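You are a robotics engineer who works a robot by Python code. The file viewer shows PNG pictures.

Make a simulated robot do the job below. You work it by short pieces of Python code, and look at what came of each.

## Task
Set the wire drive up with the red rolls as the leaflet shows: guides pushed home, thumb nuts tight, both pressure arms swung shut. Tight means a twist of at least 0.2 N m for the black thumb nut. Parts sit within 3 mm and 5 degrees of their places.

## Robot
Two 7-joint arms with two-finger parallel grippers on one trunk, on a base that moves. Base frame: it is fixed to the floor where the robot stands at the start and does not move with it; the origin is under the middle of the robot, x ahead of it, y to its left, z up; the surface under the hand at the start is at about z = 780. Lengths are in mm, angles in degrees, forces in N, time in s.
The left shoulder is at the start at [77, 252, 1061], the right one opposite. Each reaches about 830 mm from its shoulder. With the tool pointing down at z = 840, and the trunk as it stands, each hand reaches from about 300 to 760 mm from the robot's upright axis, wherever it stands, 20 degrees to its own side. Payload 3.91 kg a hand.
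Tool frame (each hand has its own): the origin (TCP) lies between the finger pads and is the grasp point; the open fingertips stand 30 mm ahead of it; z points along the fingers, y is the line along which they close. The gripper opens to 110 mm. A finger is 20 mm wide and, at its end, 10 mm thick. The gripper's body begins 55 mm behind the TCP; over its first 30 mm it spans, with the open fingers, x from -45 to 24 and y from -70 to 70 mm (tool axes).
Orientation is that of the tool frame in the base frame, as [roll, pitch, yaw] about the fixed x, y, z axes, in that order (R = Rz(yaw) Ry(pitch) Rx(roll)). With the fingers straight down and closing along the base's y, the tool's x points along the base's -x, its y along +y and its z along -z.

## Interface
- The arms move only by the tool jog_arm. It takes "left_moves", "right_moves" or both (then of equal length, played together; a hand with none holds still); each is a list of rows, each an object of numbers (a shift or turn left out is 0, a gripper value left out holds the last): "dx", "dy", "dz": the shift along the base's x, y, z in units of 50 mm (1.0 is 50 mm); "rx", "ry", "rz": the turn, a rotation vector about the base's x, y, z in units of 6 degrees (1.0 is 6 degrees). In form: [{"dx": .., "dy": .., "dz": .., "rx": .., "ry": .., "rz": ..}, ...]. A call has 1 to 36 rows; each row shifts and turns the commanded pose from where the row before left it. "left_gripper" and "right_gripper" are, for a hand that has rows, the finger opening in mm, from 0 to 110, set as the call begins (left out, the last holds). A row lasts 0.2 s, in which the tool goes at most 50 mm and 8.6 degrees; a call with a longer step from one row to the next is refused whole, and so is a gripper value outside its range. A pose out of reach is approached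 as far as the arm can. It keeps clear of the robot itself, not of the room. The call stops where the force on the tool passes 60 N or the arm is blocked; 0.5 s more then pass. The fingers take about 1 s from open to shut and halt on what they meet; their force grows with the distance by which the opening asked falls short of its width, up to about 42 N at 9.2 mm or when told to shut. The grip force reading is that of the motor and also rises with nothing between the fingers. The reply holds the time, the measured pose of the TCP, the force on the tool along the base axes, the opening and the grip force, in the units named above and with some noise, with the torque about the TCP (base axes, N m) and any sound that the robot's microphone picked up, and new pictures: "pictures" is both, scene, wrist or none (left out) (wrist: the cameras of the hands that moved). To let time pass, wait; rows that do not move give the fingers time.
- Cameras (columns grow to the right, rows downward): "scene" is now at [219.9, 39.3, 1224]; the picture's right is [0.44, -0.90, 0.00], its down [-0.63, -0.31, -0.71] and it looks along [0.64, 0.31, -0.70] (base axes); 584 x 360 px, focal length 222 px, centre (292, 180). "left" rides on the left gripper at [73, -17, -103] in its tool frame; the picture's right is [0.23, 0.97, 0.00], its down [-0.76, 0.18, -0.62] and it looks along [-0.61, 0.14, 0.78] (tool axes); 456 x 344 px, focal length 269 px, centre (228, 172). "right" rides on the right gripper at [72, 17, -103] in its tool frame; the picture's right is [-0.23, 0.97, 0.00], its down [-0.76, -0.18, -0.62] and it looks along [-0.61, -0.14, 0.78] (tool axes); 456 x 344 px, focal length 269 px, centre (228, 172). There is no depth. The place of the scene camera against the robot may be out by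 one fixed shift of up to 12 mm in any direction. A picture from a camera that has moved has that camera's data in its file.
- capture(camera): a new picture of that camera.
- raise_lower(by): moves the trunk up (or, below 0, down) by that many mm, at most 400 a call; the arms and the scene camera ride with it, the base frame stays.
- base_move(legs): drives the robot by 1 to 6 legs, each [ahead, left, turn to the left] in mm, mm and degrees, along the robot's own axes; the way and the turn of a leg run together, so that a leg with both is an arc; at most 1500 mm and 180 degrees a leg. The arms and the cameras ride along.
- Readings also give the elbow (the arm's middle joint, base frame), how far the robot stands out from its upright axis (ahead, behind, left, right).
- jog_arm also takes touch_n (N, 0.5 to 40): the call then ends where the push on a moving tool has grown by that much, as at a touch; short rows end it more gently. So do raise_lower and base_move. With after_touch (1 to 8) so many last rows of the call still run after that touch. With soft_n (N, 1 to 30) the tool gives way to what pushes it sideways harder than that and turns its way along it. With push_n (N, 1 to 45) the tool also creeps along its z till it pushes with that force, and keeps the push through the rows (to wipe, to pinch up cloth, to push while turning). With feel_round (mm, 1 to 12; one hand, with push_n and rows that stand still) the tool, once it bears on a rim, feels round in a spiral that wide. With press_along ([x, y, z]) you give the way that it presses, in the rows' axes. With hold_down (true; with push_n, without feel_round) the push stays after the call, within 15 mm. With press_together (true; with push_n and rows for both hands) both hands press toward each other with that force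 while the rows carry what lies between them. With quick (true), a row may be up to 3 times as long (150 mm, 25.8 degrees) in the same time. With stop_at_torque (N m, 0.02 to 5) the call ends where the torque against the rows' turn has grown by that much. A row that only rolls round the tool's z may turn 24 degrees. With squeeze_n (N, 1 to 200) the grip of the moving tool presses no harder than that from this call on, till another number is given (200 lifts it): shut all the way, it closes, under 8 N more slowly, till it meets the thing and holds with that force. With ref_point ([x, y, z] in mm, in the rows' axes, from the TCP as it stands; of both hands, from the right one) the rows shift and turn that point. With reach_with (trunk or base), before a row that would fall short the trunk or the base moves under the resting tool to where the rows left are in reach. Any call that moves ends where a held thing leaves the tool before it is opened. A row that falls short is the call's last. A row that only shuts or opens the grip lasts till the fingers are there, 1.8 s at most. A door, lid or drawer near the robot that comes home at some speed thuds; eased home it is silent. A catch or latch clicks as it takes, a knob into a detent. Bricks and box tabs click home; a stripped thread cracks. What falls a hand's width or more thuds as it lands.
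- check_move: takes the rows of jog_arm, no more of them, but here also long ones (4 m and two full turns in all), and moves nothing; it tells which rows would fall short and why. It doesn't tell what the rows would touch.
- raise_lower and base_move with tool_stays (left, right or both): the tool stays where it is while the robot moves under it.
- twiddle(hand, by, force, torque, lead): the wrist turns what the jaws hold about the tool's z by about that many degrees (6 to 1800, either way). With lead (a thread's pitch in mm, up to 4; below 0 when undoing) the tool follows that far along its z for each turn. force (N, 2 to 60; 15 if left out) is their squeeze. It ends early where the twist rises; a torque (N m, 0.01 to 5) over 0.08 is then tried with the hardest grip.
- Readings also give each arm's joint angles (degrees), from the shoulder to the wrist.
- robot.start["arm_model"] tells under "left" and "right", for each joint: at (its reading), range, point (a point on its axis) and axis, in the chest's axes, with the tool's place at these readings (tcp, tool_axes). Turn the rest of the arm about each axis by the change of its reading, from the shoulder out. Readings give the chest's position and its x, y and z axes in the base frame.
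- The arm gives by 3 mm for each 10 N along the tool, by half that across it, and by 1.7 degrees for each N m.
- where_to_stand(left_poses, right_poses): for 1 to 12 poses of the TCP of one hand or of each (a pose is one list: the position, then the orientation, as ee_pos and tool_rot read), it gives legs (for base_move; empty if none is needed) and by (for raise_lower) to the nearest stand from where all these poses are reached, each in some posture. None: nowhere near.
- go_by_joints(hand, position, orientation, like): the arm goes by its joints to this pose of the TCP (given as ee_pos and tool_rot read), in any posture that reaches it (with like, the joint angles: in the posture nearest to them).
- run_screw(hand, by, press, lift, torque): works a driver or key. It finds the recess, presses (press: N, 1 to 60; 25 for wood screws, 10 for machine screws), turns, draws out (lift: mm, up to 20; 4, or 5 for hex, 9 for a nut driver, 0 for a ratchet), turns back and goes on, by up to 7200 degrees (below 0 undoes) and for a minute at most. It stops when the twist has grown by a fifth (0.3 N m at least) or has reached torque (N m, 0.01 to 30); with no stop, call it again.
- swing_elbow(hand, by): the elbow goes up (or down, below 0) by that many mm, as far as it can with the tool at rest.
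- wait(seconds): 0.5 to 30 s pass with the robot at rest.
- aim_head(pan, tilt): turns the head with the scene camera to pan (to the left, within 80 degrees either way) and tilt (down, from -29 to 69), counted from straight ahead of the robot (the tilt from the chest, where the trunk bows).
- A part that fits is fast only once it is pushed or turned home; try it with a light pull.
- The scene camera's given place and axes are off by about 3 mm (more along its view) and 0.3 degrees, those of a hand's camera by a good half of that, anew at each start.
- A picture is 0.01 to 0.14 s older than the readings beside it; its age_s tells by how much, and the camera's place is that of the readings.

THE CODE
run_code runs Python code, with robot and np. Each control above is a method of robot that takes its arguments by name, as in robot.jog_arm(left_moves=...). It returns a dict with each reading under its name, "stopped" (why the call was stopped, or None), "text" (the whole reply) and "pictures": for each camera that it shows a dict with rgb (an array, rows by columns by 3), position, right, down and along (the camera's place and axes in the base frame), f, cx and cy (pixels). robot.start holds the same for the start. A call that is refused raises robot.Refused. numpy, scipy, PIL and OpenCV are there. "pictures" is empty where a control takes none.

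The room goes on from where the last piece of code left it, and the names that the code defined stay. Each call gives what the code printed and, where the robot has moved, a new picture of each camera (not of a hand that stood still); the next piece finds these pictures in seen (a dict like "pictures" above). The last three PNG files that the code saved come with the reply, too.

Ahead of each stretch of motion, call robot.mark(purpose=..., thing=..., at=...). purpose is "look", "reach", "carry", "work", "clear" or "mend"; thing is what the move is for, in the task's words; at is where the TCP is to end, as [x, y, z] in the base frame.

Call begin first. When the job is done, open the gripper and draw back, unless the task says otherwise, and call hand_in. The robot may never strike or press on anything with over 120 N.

Request:
begin()

```text
The code runs in /workdir/runs/start0.
time_s: 0.0
left_ee_pos: [338.4, 364.6, 1133.9]
left_tool_rot: [180.0, 0.1, -179.9]
left_contact_force: [-0.6, 0.6, 0.4]
left_ft_torque: [0.03, -0.02, -0.04]
left_finger_gap: 109.9
left_grasp_force: 0.1
left_joint angles: [33.4, 118.3, 33.0, 116.9, 131.6, -103.1, 40.3]
left_elbow: [98.4, 535.3, 1234.8]
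right_ee_pos: [432.4, 20.8, 1062.8]
right_tool_rot: [180.0, -0.1, -180.0]
right_contact_force: [-1.1, -1.0, -0.7]
right_ft_torque: [0.02, 0.04, 0.01]
right_finger_gap: 110.2
right_grasp_force: 0.0
right_joint angles: [129.9, 5.2, -64.9, 92.3, 99.4, -115.2, 90.9]
right_elbow: [404.4, -256.3, 1116.0]
trunk travel left (down, up): [-324.0, 190.0]
robot x, y, heading: [1.2, -2.3, 0.1]
stands out: [490.0, 312.0, 617.0, 322.0]
chest position: [59.5, 0.9, 1072.6]
chest axes: [[0.8453, 0.0, -0.5343], [0.0, 1.0, 0.0], [0.5343, 0.0, 0.8453]]
head pan, tilt: [25.9, 44.8]
at 0 s; pictures: scene, right, left
```

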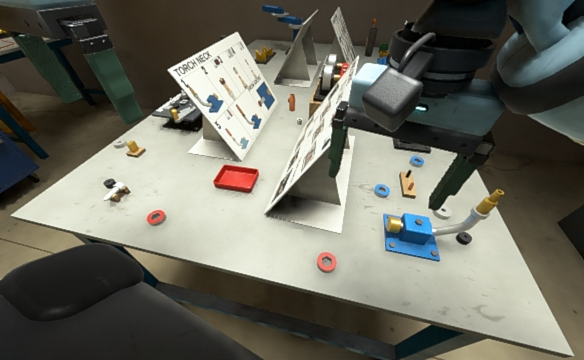

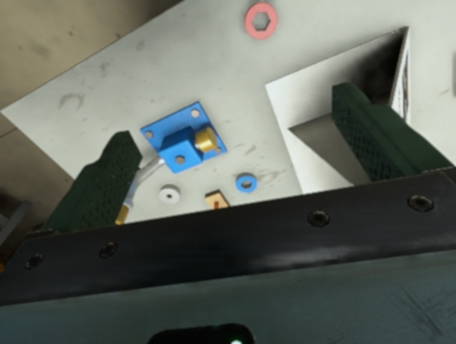

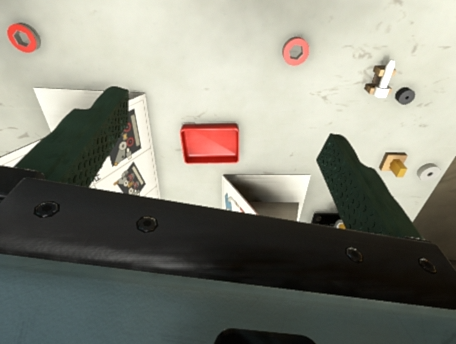

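```python
from PIL import Image
import cv2, json
print(robot.start.keys())
for k,v in robot.start['pictures'].items():
    print(k,{a:(b if a!='rgb' else b.shape) for a,b in v.items()})
print(robot.start['arm_model'])
def save(p,name,s=3,box=None):
    im=p['rgb'] if isinstance(p,dict) else p
    im=Image.fromarray(np.asarray(im).astype(np.uint8))
    if box: im=im.crop(box)
    im=im.resize((int(im.width*s),int(im.height*s)),Image.LANCZOS)
    im.save(name)
P=robot.start['pictures']
save(P['scene'],'s.png',3);save(P['left'],'l.png',3);save(P['right'],'r.png',3)
print([m for m in dir(robot) if not m.startswith('_')])
```

```text
dict_keys(['stopped', 'text', 'time_s', 'left_ee_pos', 'left_tool_rot', 'left_contact_force', 'left_ft_torque', 'left_finger_gap', 'left_grasp_force', 'left_joint angles', 'left_elbow', 'right_ee_pos', 'right_tool_rot', 'right_contact_force', 'right_ft_torque', 'right_finger_gap', 'right_grasp_force', 'right_joint angles', 'right_elbow', 'trunk travel left (down, up)', 'robot x, y, heading', 'stands out', 'chest position', 'chest axes', 'head pan, tilt', 'pictures', 'arm_model'])
scene {'position': array([ 219.9,   39.3, 1224. ]), 'right': array([ 0.4366, -0.8996,  0.    ]), 'down': array([-0.634 , -0.3077, -0.7095]), 'along': array([ 0.6383,  0.3098, -0.7047]), 'f': 222.2, 'cx': 292.0, 'cy': 180.0, 'age_s': 0.015, 'rgb': (360, 584, 3)}
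right {'position': array([ 360.3,   37. , 1167. ]), 'right': array([ 2.270e-01,  9.738e-01, -9.000e-04]), 'down': array([ 0.7618, -0.177 ,  0.6232]), 'along': array([ 0.6068, -0.1422, -0.7821]), 'f': 268.6, 'cx': 228.0, 'cy': 172.0, 'age_s': 0.023, 'rgb': (344, 456, 3)}
left {'position': array([ 267.3,  346.7, 1236.1]), 'right': array([-2.292e-01,  9.734e-01, -4.000e-04]), 'down': array([0.7609, 0.1794, 0.6236]), 'along': array([ 0.607 ,  0.1427, -0.7818]), 'f': 268.6, 'cx': 228.0, 'cy': 172.0, 'age_s': 0.028, 'rgb': (344, 456, 3)}
{'left': {'at': [33.38, 118.32, 32.98, 116.92, 131.61, -103.07, 40.31], 'range': [[-66.0, 170.0], [-23.0, 147.0], [-147.0, 147.0], [2.0, 144.0], [-164.0, 164.0], [-115.0, 115.0], [-172.0, 172.0]], 'point': [[20.0, 182.0, 0.0], [20.0, 252.0, 0.0], [-6.1, 339.9, 39.6], [-53.8, 537.2, 157.7], [-4.9, 495.4, 237.9], [101.2, 364.1, 360.9], [130.6, 364.1, 314.4]], 'axis': [[0.0, -1.0, 0.0], [0.8351, 0.0, 0.5502], [0.261, -0.8803, -0.3962], [0.8608, 0.398, -0.3172], [-0.5077, 0.6289, -0.5888], [-0.5456, -0.7637, -0.3452], [-0.5346, 0.0, 0.8451]], 'slides': [False, False, False, False, False, False, False], 'tcp': [202.8, 364.1, 200.3], 'tool_axes': [[-0.8451, -0.0017, -0.5346], [-0.0014, 1.0, -0.0009], [0.5346, 0.0, -0.8451]]}, 'right': {'at': [129.86, 5.17, -64.93, 92.29, 99.42, -115.17, 90.91], 'range': [[-66.0, 170.0], [-23.0, 147.0], [-147.0, 147.0], [2.0, 144.0], [-164.0, 164.0], [-115.0, 115.0], [-172.0, 172.0]], 'point': [[20.0, -182.0, 0.0], [20.0, -252.0, 0.0], [96.3, -261.0, 63.7], [268.2, -254.9, 223.7], [267.3, -167.6, 277.9], [217.3, 21.5, 351.4], [246.7, 21.5, 304.9]], 'axis': [[0.0, -1.0, 0.0], [0.6409, 0.0, -0.7676], [0.7645, -0.0901, 0.6383], [-0.6098, -0.422, 0.6708], [-0.2393, 0.905, 0.3518], [0.8452, 0.0158, 0.5342], [0.5343, 0.0,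 -0.8453]], 'slides': [False, False, False, False, False, False, False], 'tcp': [318.8, 21.5, 190.8], 'tool_axes': [[-0.8453, 0.0, -0.5343], [0.0, 1.0, 0.0], [0.5343, 0.0, -0.8453]]}}
['Refused', 'start']
at 0 s; pictures: s.png, l.png, r.png
```

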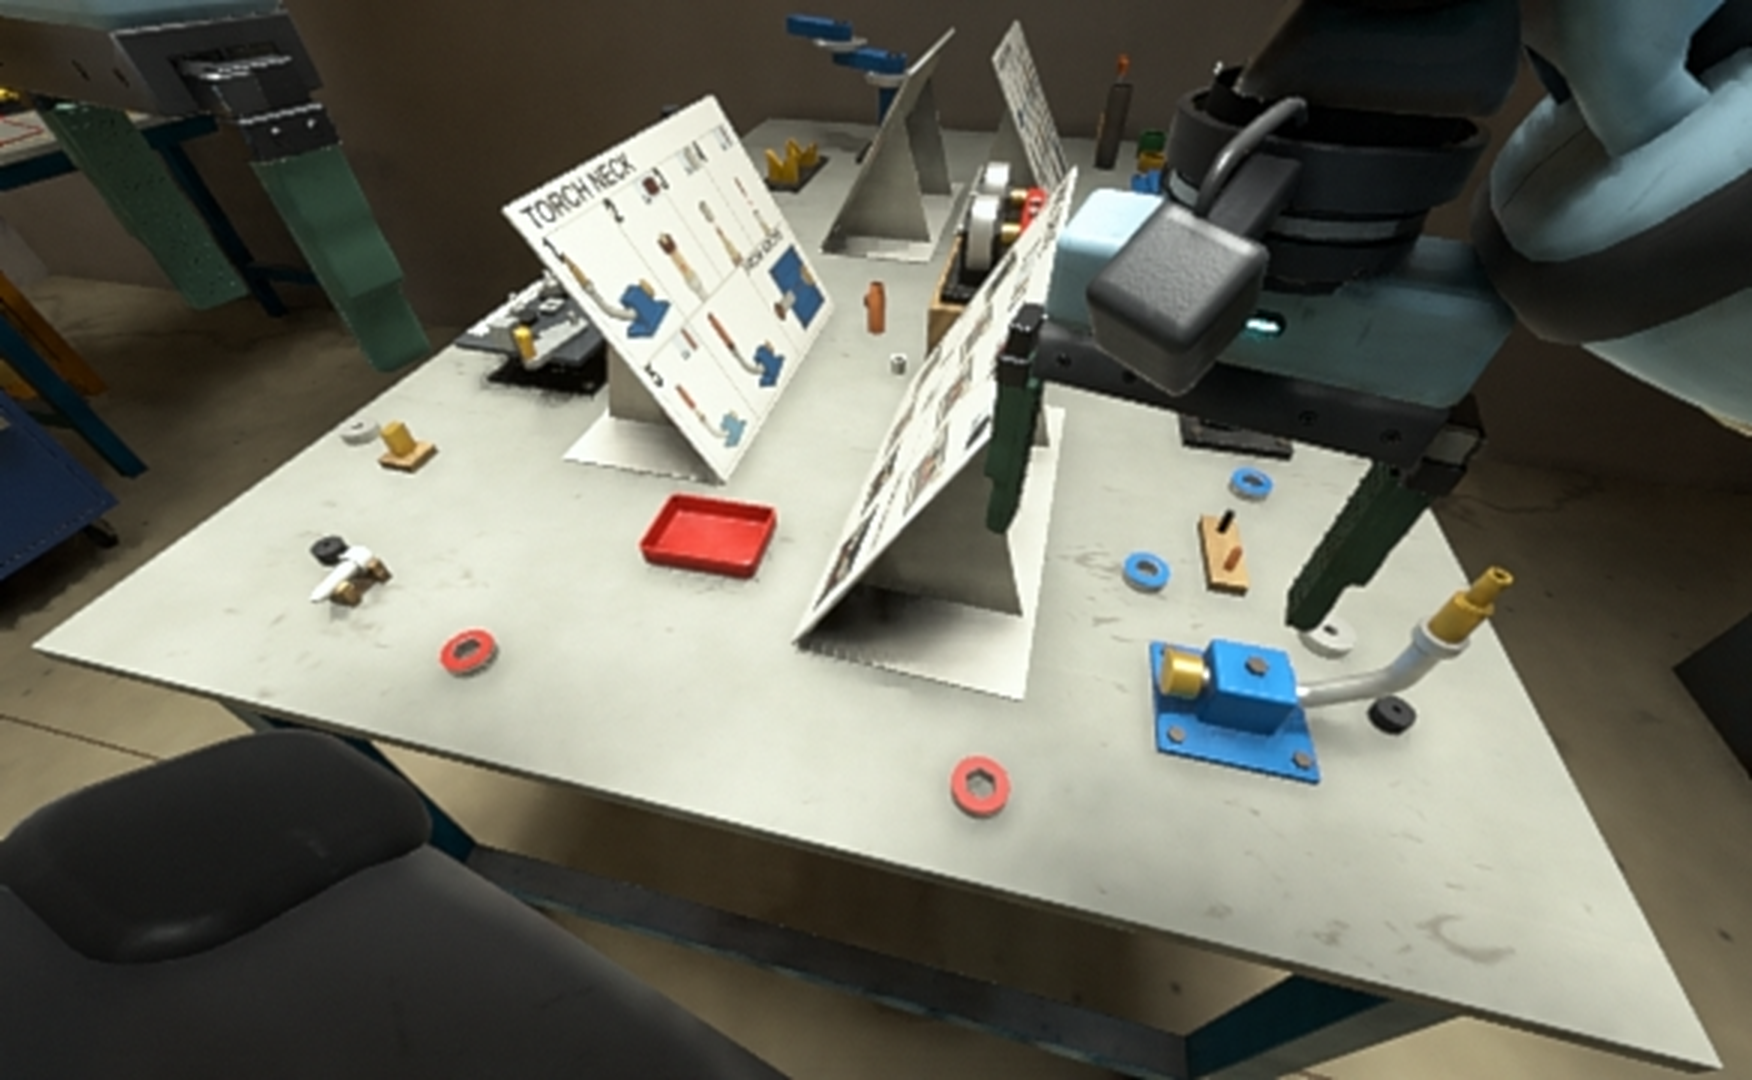

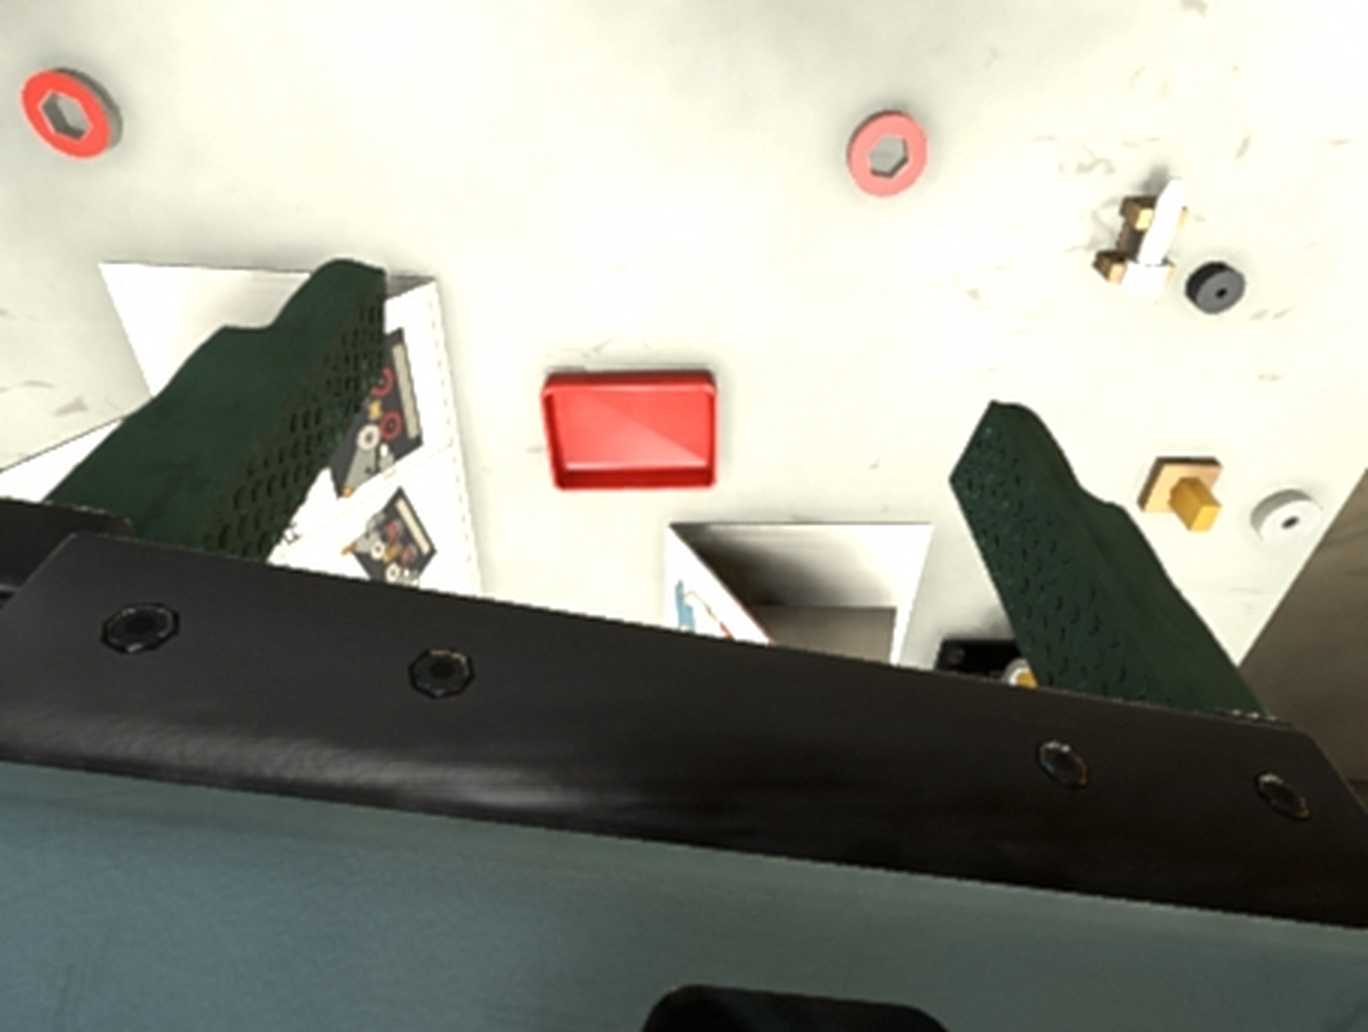

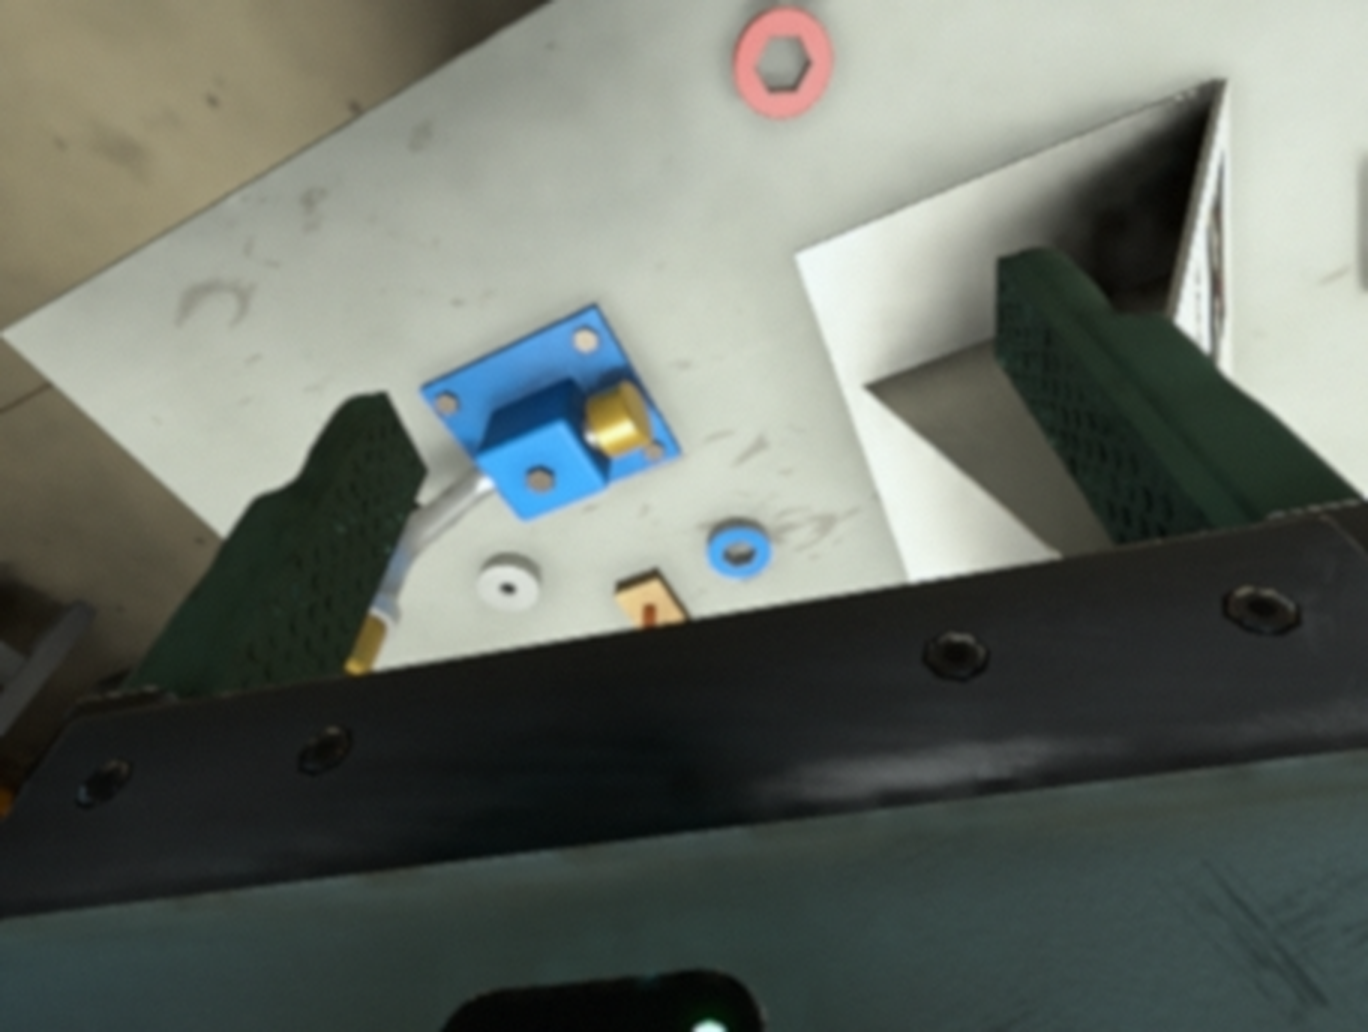

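```python
def ray(p,u,v):
    d=p['along']+p['right']*(u-p['cx'])/p['f']+p['down']*(v-p['cy'])/p['f']
    return np.array(p['position'],float),d/np.linalg.norm(d)
def hit(p,u,v,z=780):
    o,d=ray(p,u,v); return o+d*(z-o[2])/d[2]
def proj(p,X):
    X=np.asarray(X,float)-p['position']; zz=X@p['along']
    return np.stack([p['cx']+p['f']*(X@p['right'])/zz,p['cy']+p['f']*(X@p['down'])/zz],-1)
def tri(*obs):
    A=np.zeros((3,3));b=np.zeros(3)
    rs=[ray(*o) for o in obs]
    for o,d in rs:
        M=np.eye(3)-np.outer(d,d);A+=M;b+=M@o
    X=np.linalg.solve(A,b)
    return X,[float(np.linalg.norm(np.cross(X-o,d))) for o,d in rs]
np.set_printoptions(precision=1,suppress=True)
S=P['scene'];L=P['left'];R=P['right']
for n,(u,v) in dict(cornerL=(35,648),cornerR=(1720,1068),farL=(768,120),red1=(468,650),red2=(980,786),blacknut=(328,548),whiteguide=(345,572),brass=(405,455),whitenut=(360,430),drive=(545,380),tray=(708,545),leafA=(795,642),leafB=(1022,698),torchleaf=(722,482),torchleaf2=(565,458),torchleaf3=(832,305)).items():
    print(n,hit(S,u/3,v/3))
print(tri((S,468/3,650/3),(L,887/3,155/3)))
print(tri((S,980/3,786/3),(L,66/3,113/3),(R,783/3,62/3)))
print(tri((S,328/3,545/3),(L,1220/3,292/3)))
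save(S,'s.png',8,(100,70,240,210))
```

```text
cornerL [211.6 794.9 780. ]
cornerR [ 461.4 -336.8  780. ]
farL [1886.2 1158.3  780. ]
red1 [363.9 476.7 780. ]
red2 [436.9  65.  780. ]
blacknut [389.1 690.3 780. ]
whiteguide [376.2 647.3 780. ]
brass [516.7 751.1 780. ]
whitenut [525.9 837.9 780. ]
drive [696.5 729.2 780. ]
tray [547.3 373.4 780. ]
leafA [486.5 242.4 780. ]
leafB [516.8  59.6 780. ]
torchleaf [629.1 415.2 780. ]
torchleaf2 [588.5 591.1 780. ]
torchleaf3 [1033.5  505.8  780. ]
(array([360.9, 479. , 777.9]), [3.605030964501931, 3.605030964501917])
(array([430.3,  63.8, 791.2]), [1.2166178490953272, 0.9976662555695602, 2.1269885213885993])
(array([389.9, 705.7, 772.2]), [4.623641093615562, 4.623641093615555])
at 0 s; pictures: s.png
```

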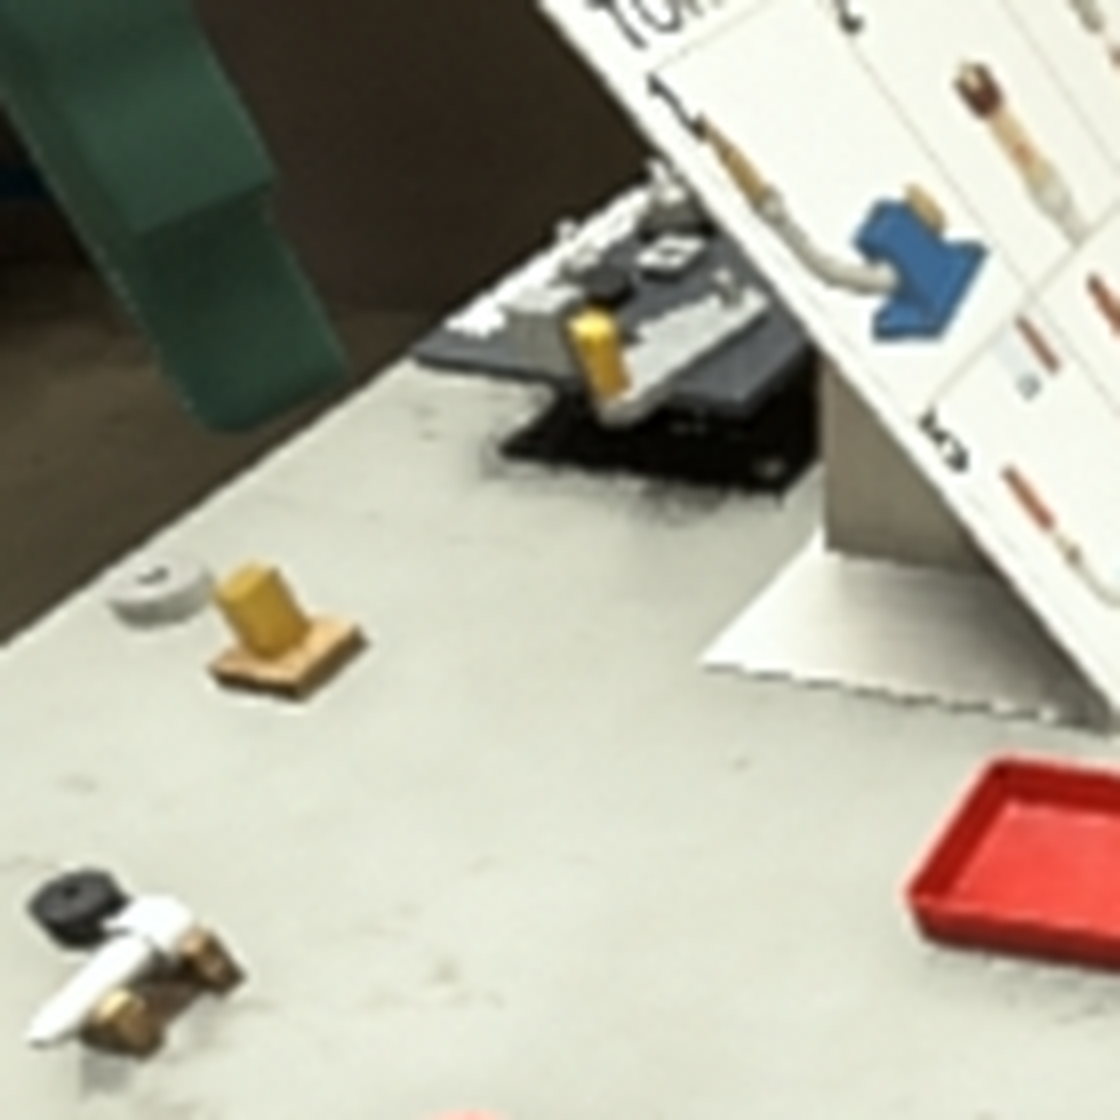

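```python
robot.mark(purpose="look",thing="floor beside the table and the wire drive",at=[338,365,1134])
r=robot.aim_head(pan=75,tilt=30)
print(r['text'])
S2=r['pictures']['scene'];save(S2,'s.png',3)
print({k:v for k,v in S2.items() if k!='rgb'})
```

```text
time_s: 1.6
left_ee_pos: [338.4, 364.6, 1133.9]
left_tool_rot: [180.0, 0.1, -179.9]
left_contact_force: [0.2, 1.8, -0.4]
left_ft_torque: [0.02, -0.05, -0.02]
left_finger_gap: 109.9
left_grasp_force: 0.1
left_joint angles: [33.4, 118.3, 33.0, 116.9, 131.6, -103.1, 40.3]
left_elbow: [98.4, 535.3, 1234.8]
right_ee_pos: [432.4, 20.8, 1062.8]
right_tool_rot: [180.0, -0.1, -180.0]
right_contact_force: [0.3, -0.6, -0.5]
right_ft_torque: [-0.04, -0.04, 0.01]
right_finger_gap: 110.2
right_grasp_force: 0.1
right_joint angles: [129.9, 5.2, -64.9, 92.3, 99.4, -115.2, 90.9]
right_elbow: [404.4, -256.3, 1116.0]
trunk travel left (down, up): [-324.0, 190.0]
robot x, y, heading: [1.2, -2.3, 0.1]
stands out: [490.0, 312.0, 617.0, 322.0]
chest position: [59.5, 0.9, 1072.6]
chest axes: [[0.8453, 0.0, -0.5343], [0.0, 1.0, 0.0], [0.5343, 0.0, 0.8453]]
head pan, tilt: [75.1, 30.1]
{'position': array([ 164.9,   97.4, 1248.6]), 'right': array([ 1. , -0.3,  0. ]), 'down': array([-0.1, -0.5, -0.9]), 'along': array([ 0.2,  0.8, -0.5]), 'f': 222.2, 'cx': 292.0, 'cy': 180.0, 'age_s': 0.017}
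at 2 s; pictures: scene, s.png
```

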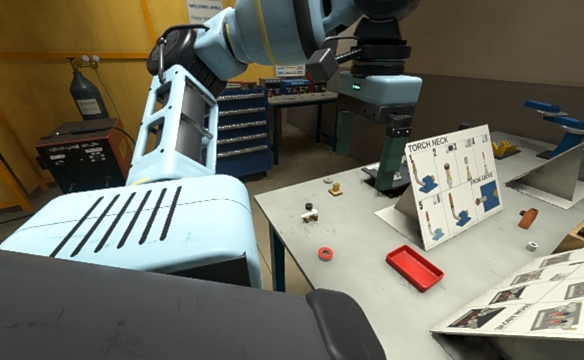

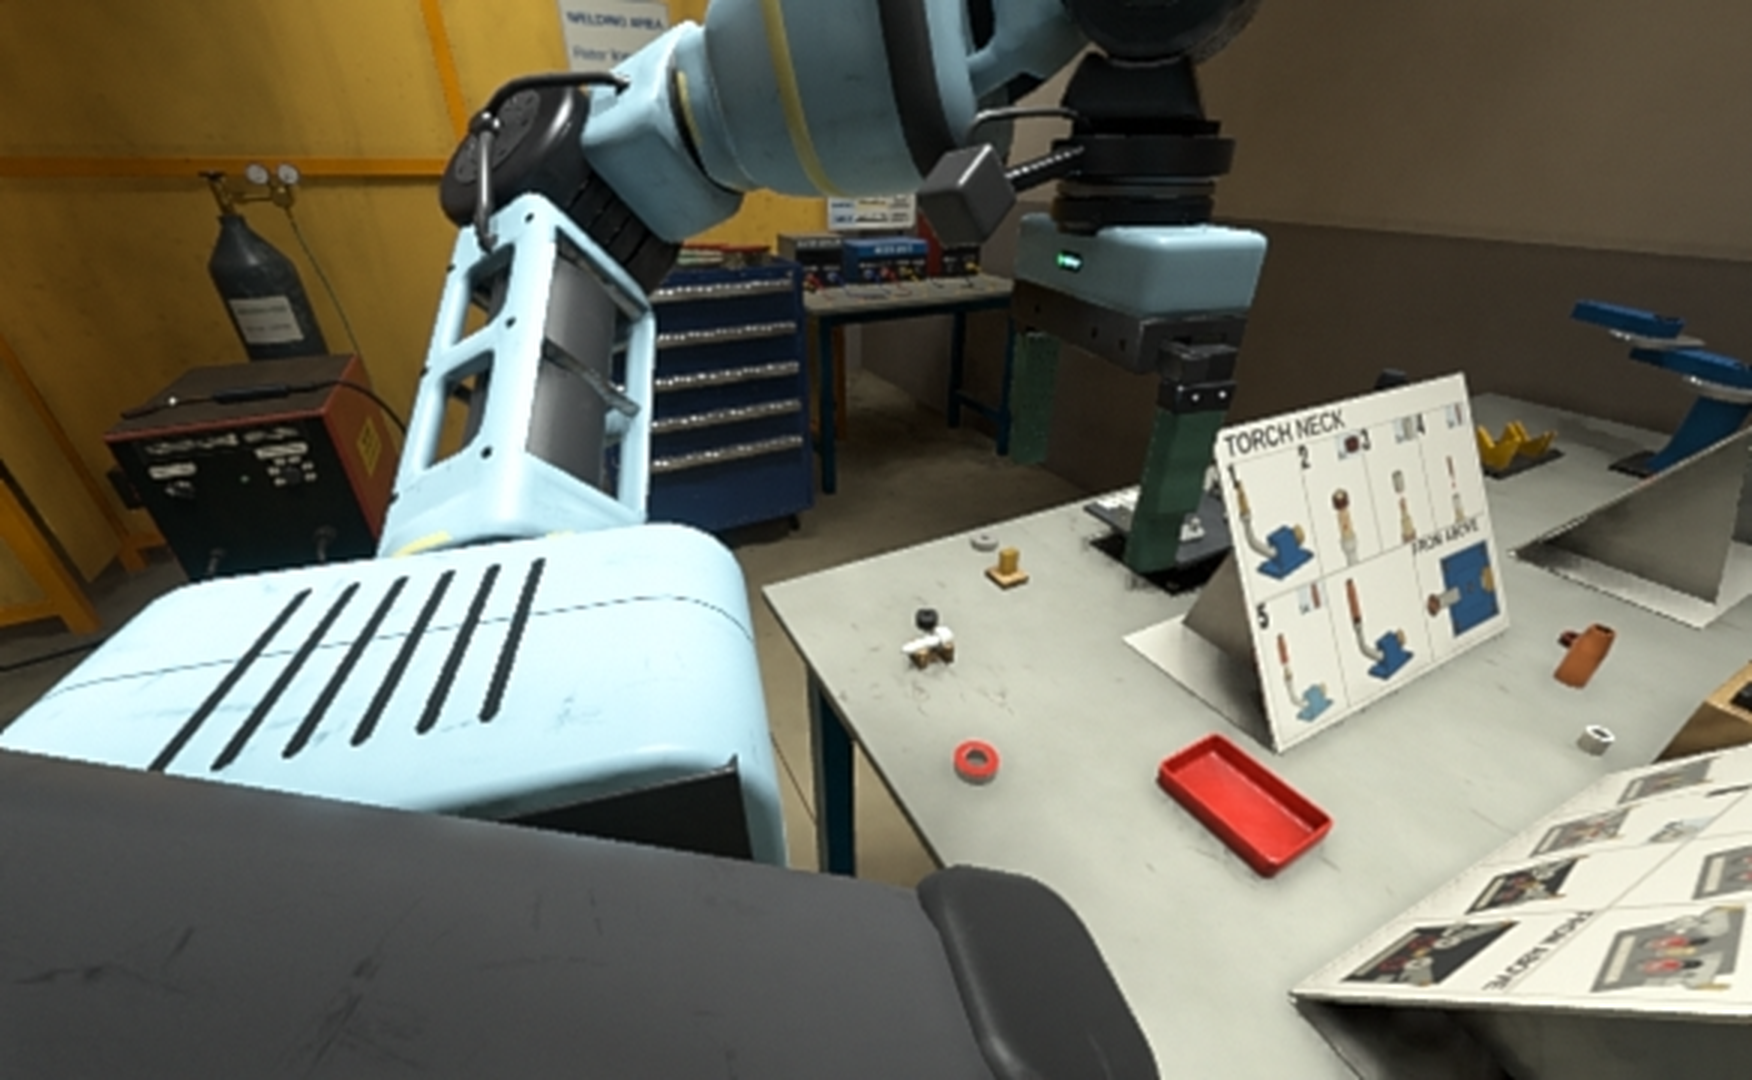

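```python
for n,(u,v,z) in dict(cabwheel=(795,530,0),cabL=(715,538,70),benchleg=(828,492,0),benchleg2=(1003,455,0),frameL=(90,628,0),wallL=(130,565,0),weldTopR=(325,415,700),weldTopL=(105,437,700),weldTopR2=(325,415,600),corner=(763,588,780),edge=(1090,497,780)).items():
    print(n,hit(S2,u/3,v/3,z))
print(tri((S,35/3,648/3),(S2,763/3,588/3)))
print('leaf near bottom',hit(S2,1292/3,995/3))
print('torchleaf top',tri((S,503/3,208/3),(S2,1214/3,432/3)),tri((S,712/3,96/3),(S2,1463/3,373/3)))
save(S2,'s.png',8,(420,230,584,360))
```

```text
cabwheel [ 440.  2332.5   -0. ]
cabL [ 141.6 2222.6   70. ]
benchleg [ 627.8 2625.7    0. ]
benchleg2 [1517.2 2805.9    0. ]
frameL [-1727.6  2279.2     0. ]
wallL [-1853.2  2684.3     0. ]
weldTopR [-726.6 1940.6  700. ]
weldTopL [-1139.3  1900.6   700. ]
weldTopR2 [-889.1 2276.6  600. ]
corner [206.5 799.5 780. ]
edge [734.4 922.1 780. ]
(array([210.3, 853.6, 744.7]), [0.9698334114174241, 0.9698334114174769])
leaf near bottom [481.5 245.1 780. ]
torchleaf top (array([ 615.2,  577.9, 1027.6]), [0.6299169401282738, 0.6299169401286191]) (array([1058.2,  686.8, 1019.3]), [0.5720156453600461, 0.5720156453602483])
at 2 s; pictures: s.png
```

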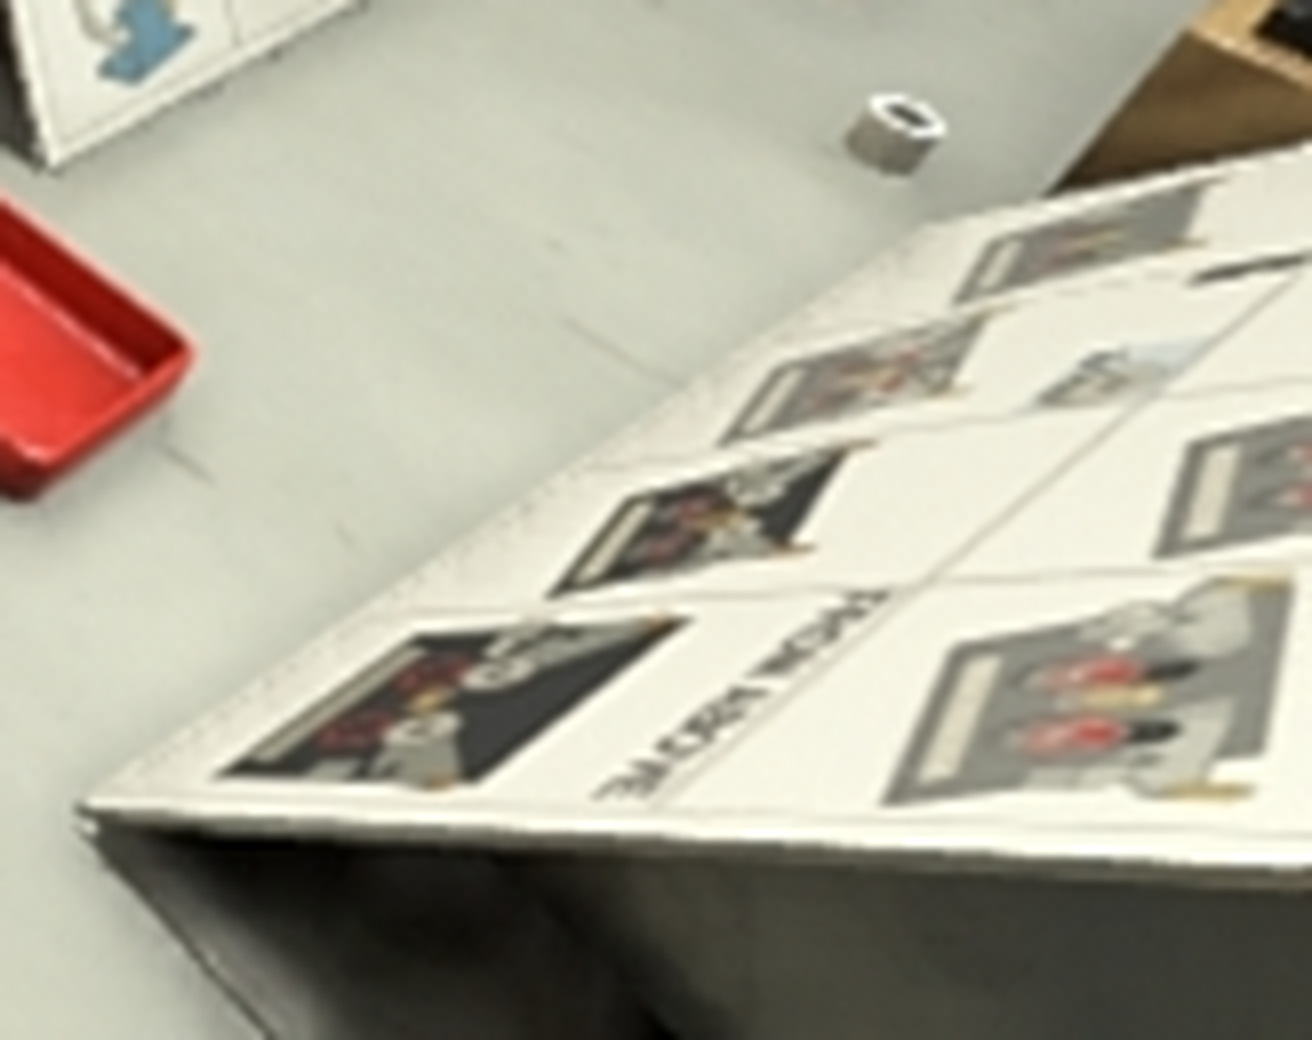

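```python
from scipy.spatial.transform import Rotation as Rot, Slerp
np.set_printoptions(precision=2,suppress=True)
ST={'r':r}
def upd(r):
    if isinstance(r,dict) and 'left_ee_pos' in r or 'right_ee_pos' in r:
        n=dict(ST['r']);n.update(r);ST['r']=n
    return r
def pos(h): return np.array(ST['r'][h+'_ee_pos'],float)
def rot(h): return Rot.from_euler('xyz',ST['r'][h+'_tool_rot'],degrees=True)
def eul(R): return [float(a) for a in R.as_euler('xyz',degrees=True)]
def unit(v): v=np.array(v,float);return v/np.linalg.norm(v)
def frame(z,x):
    z=unit(z);x=np.array(x,float);x=unit(x-z*(x@z));return Rot.from_matrix(np.column_stack([x,np.cross(z,x),z]))
def down(yaw):  # fingers down; yaw 0: camera on the -x side looking +x
    return Rot.from_euler('z',yaw,degrees=True)*frame([0,0,-1],[-1,0,0])
def path(p0,R0,wps,step=40,astep=7.5,n=None,blend=40,ease=True):
    Ps=[np.array(p0,float)]+[np.array(w[0],float) for w in wps]
    Rs=[R0]
    for w in wps: Rs.append(w[1] if w[1] is not None else Rs[-1])
    c=[0]
    for i in range(len(wps)):
        c.append(c[-1]+max(np.linalg.norm(Ps[i+1]-Ps[i])/step,np.degrees((Rs[i+1]*Rs[i].inv()).magnitude())/astep,1e-3))
    c=np.array(c);T=c[-1];Ps=np.array(Ps)
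    sl=Slerp(c,Rot.concatenate(Rs))
    nmin=int(np.ceil(T+(1.0 if ease and T>1.5 else 0)-1e-6));nmin=max(nmin,1)
    n=max(n or 0,nmin)
    w=np.ones(n)
    if ease and n>=3: w[0]=w[-1]=0.5
    t=np.concatenate([[0],np.cumsum(w)])/w.sum()*T
    def at(s): return np.array([np.interp(s,c,Ps[:,k]) for k in range(3)])
    pts=[]
    for s in t:
        b=min(blend/step,s,T-s)
        pts.append(np.mean([at(s+q*b) for q in np.linspace(-1,1,9)],0))
    rs=sl(np.clip(t,0,T))
    rows=[]
    for i in range(n):
        d=(pts[i+1]-pts[i])/50;a=np.degrees((rs[i+1]*rs[i].inv()).as_rotvec())/6
        rows.append(dict(dx=float(d[0]),dy=float(d[1]),dz=float(d[2]),rx=float(a[0]),ry=float(a[1]),rz=float(a[2])))
    return rows
def rows_to(h,wps,**k): return path(pos(h),rot(h),wps,**k)
def brief(r,h):
    print(h,'stopped',r.get('stopped'),'pos',r[h+'_ee_pos'],'rot',r[h+'_tool_rot'],'F',r[h+'_contact_force'],'T',r[h+'_ft_torque'],'gap',r[h+'_finger_gap'],'grip',r[h+'_grasp_force'],'q',r[h+'_joint angles'],'elbow',r[h+'_elbow'])
    known=set(robot.start.keys())
    ex={k:v for k,v in r.items() if k not in known}
    if ex: print(ex)
def move(h,wps,grip=None,step=40,astep=7.5,blend=40,n=None,tail=0,**kw):
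    rows=rows_to(h,wps,step=step,astep=astep,blend=blend,n=n)+[{'dx':0}]*tail
    a={h+'_moves':rows}
    if grip is not None: a[h+'_gripper']=grip
    r=upd(robot.jog_arm(**a,**kw));brief(r,h);return r
def check(h,wps,**k):
    r=robot.check_move(**{h+'_moves':rows_to(h,wps,**k)});print(r['text']);return r
CAM={'left':np.array([73,-17,-103.]),'right':np.array([72,17,-103.])}
def cap(c): return robot.capture(camera=c)['pictures'][c]
ang=np.radians(12.5);U=np.array([np.cos(ang),np.sin(ang),0]);V=np.array([-np.sin(ang),np.cos(ang),0]);Z=np.array([0,0,1.])
Rl=frame(-V*np.cos(np.radians(60))-Z*np.sin(np.radians(60)),V)
c=np.array([484,243,780])+U*210
camp=c+V*150+Z*330
pl=camp-Rl.apply(CAM['left']);print(pl,eul(Rl))
check('left',[(pl,Rl)])
```

```text
[ 697.98  326.58 1057.3 ] [180.0, 30.000000000000018, 102.50000000000003]
left hand would fall short: row 12 (row 12: joint 2 at its end (1 is at the shoulder); short by 15.0 mm and 3.0 degrees; another posture of the arm reaches the last pose; with reach_with the robot looks for a place from which the rows are in reach)
at 2 s; pictures: scene
```

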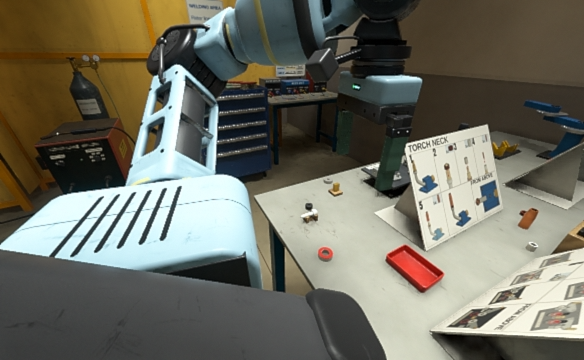

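```python
AM=robot.start['arm_model']
def fk(h,q,chest=None,axes=None,full=False):
    m=AM[h];Rm=np.eye(3);t=np.zeros(3);pts=[]
    for i in range(7):
        p=np.array(m['point'][i]);a=np.array(m['axis'][i])
        pts.append(Rm@p+t)
        Ri=Rot.from_rotvec(unit(a)*np.radians(q[i]-m['at'][i])).as_matrix()
        t=t+Rm@(p-Ri@p);Rm=Rm@Ri
    P_=Rm@np.array(m['tcp'])+t;A=Rm@np.array(m['tool_axes']).T
    C=np.array(ST['r']['chest axes'] if axes is None else axes).T;c0=np.array(ST['r']['chest position'] if chest is None else chest)
    if full: return C@P_+c0,C@A,[C@p+c0 for p in pts]
    return C@P_+c0,C@A
print(fk('left',ST['r']['left_joint angles'],full=True))
def camp_of(h,p,R):
    ax={'left':([0.2277,0.9737,0],[-0.7605,0.1779,-0.6245],[-0.608,0.1422,0.781]),'right':([-0.227,0.9738,0],[-0.7618,-0.177,-0.6232],[-0.6068,-0.1422,0.7821])}[h]
    return dict(position=np.array(p)+R.apply(CAM[h]),right=R.apply(ax[0]),down=R.apply(ax[1]),along=R.apply(ax[2]),f=268.6,cx=228,cy=172)
b0=np.array([484,243,780]);up=-V*165+Z*245
corn=np.array([b0,b0+U*440,b0+U*440+up,b0+up])
for u,yaw,tilt,vv,zz in [(150,-70,25,150,340),(120,-60,25,150,340),(150,-70,15,100,350)]:
    Rl=Rot.from_euler('z',yaw,degrees=True)*Rot.from_euler('y',-tilt,degrees=True)*down(0)
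    pl=b0+U*u+V*vv+Z*zz-Rl.apply(CAM['left'])
    print(pl,proj(camp_of('left',pl,Rl),corn).round())
    check('left',[(pl,Rl)])
```

```text
(array([ 337.92,  365.11, 1133.76]), array([[-1., -0.,  0.],
       [-0.,  1., -0.],
       [-0., -0., -1.]]), [array([  76.41,  182.9 , 1061.91]), array([  76.41,  252.9 , 1061.91]), array([  75.49,  340.82, 1109.3 ]), array([  98.22,  538.16, 1234.56]), array([ 182.37,  496.39, 1276.32]), array([ 337.75,  365.12, 1323.8 ]), array([ 337.79,  365.12, 1268.78])])
[ 651.47  324.65 1057.5 ] [[  54. -134.]
 [ 421.   40.]
 [ 351.  247.]
 [  -4.  178.]]
every row is in reach
[ 638.26  328.92 1057.5 ] [[  55. -168.]
 [ 386.   69.]
 [ 312.  250.]
 [ -44.  162.]]
every row is in reach
[ 658.01  287.6  1049.4 ] [[  61. -112.]
 [ 422.   57.]
 [ 377.  279.]
 [ -37.  199.]]
every row is in reach
at 2 s; pictures: scene
```

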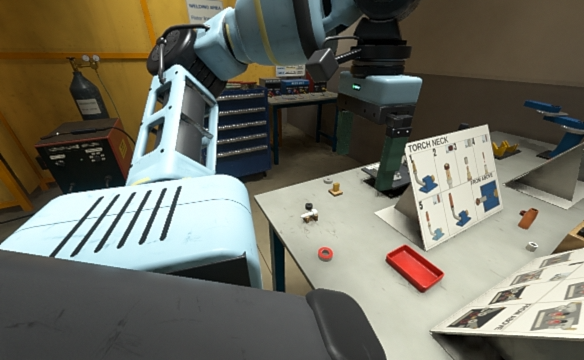

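```python
for u,yaw,tilt,vv,zz in [(150,-80,20,170,370),(150,-80,15,150,370),(170,-85,18,150,350),(180,-85,22,150,340)]:
    Rl=Rot.from_euler('z',yaw,degrees=True)*Rot.from_euler('y',-tilt,degrees=True)*down(0)
    pl=b0+U*u+V*vv+Z*zz-Rl.apply(CAM['left'])
    print(pl,proj(camp_of('left',pl,Rl),corn).round())
    check('left',[(pl,Rl)])
```

```text
[ 628.42  342.14 1078.18] [[105. -37.]
 [435.  40.]
 [396. 250.]
 [ 71. 205.]]
every row is in reach
[ 631.59  329.17 1069.4 ] [[102. -20.]
 [431.  53.]
 [406. 268.]
 [ 58. 224.]]
every row is in reach
[ 643.26  326.85 1054.6 ] [[ 93. -22.]
 [457.  26.]
 [430. 266.]
 [ 66. 230.]]
every row is in reach
[ 653.46  324.02 1051.85] [[ 80. -48.]
 [469.   5.]
 [425. 256.]
 [ 61. 216.]]
every row is in reach
at 2 s; pictures: scene
```

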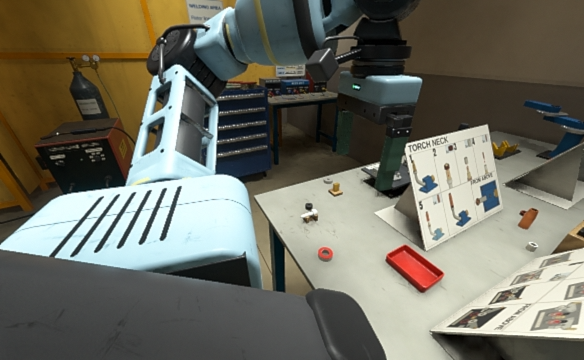

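```python
u,yaw,tilt,vv,zz=(165,-84,18,165,365)
Rl=Rot.from_euler('z',yaw,degrees=True)*Rot.from_euler('y',-tilt,degrees=True)*down(0)
pl=b0+U*u+V*vv+Z*zz-Rl.apply(CAM['left'])
robot.mark(purpose="look",thing="leaflet",at=pl.tolist())
move('left',[(pl,Rl)])
def capn(c,n=6):
    ps=[cap(c) for i in range(n)]
    p=dict(ps[-1]);p['rgb']=np.mean([q['rgb'].astype(float) for q in ps],0).round().astype(np.uint8);return p
L1=capn('left')
save(L1['rgb'][::-1,::-1],'l.png',4)
```

```text
left stopped None pos [638.1, 340.1, 1068.8] rot [-179.7, 18.0, 95.9] F [1.2, -0.3, 0.1] T [0.01, 0.0, 0.02] gap 109.9 grip 0.0 q [-26.9, 144.2, 60.4, 50.8, 132.9, -92.7, -72.1] elbow [327.2, 427.8, 1192.6]
{"left joints allow a turn about the tool's z of": [100.0, -240.0]}
at 5 s; pictures: scene, left, l.png
```

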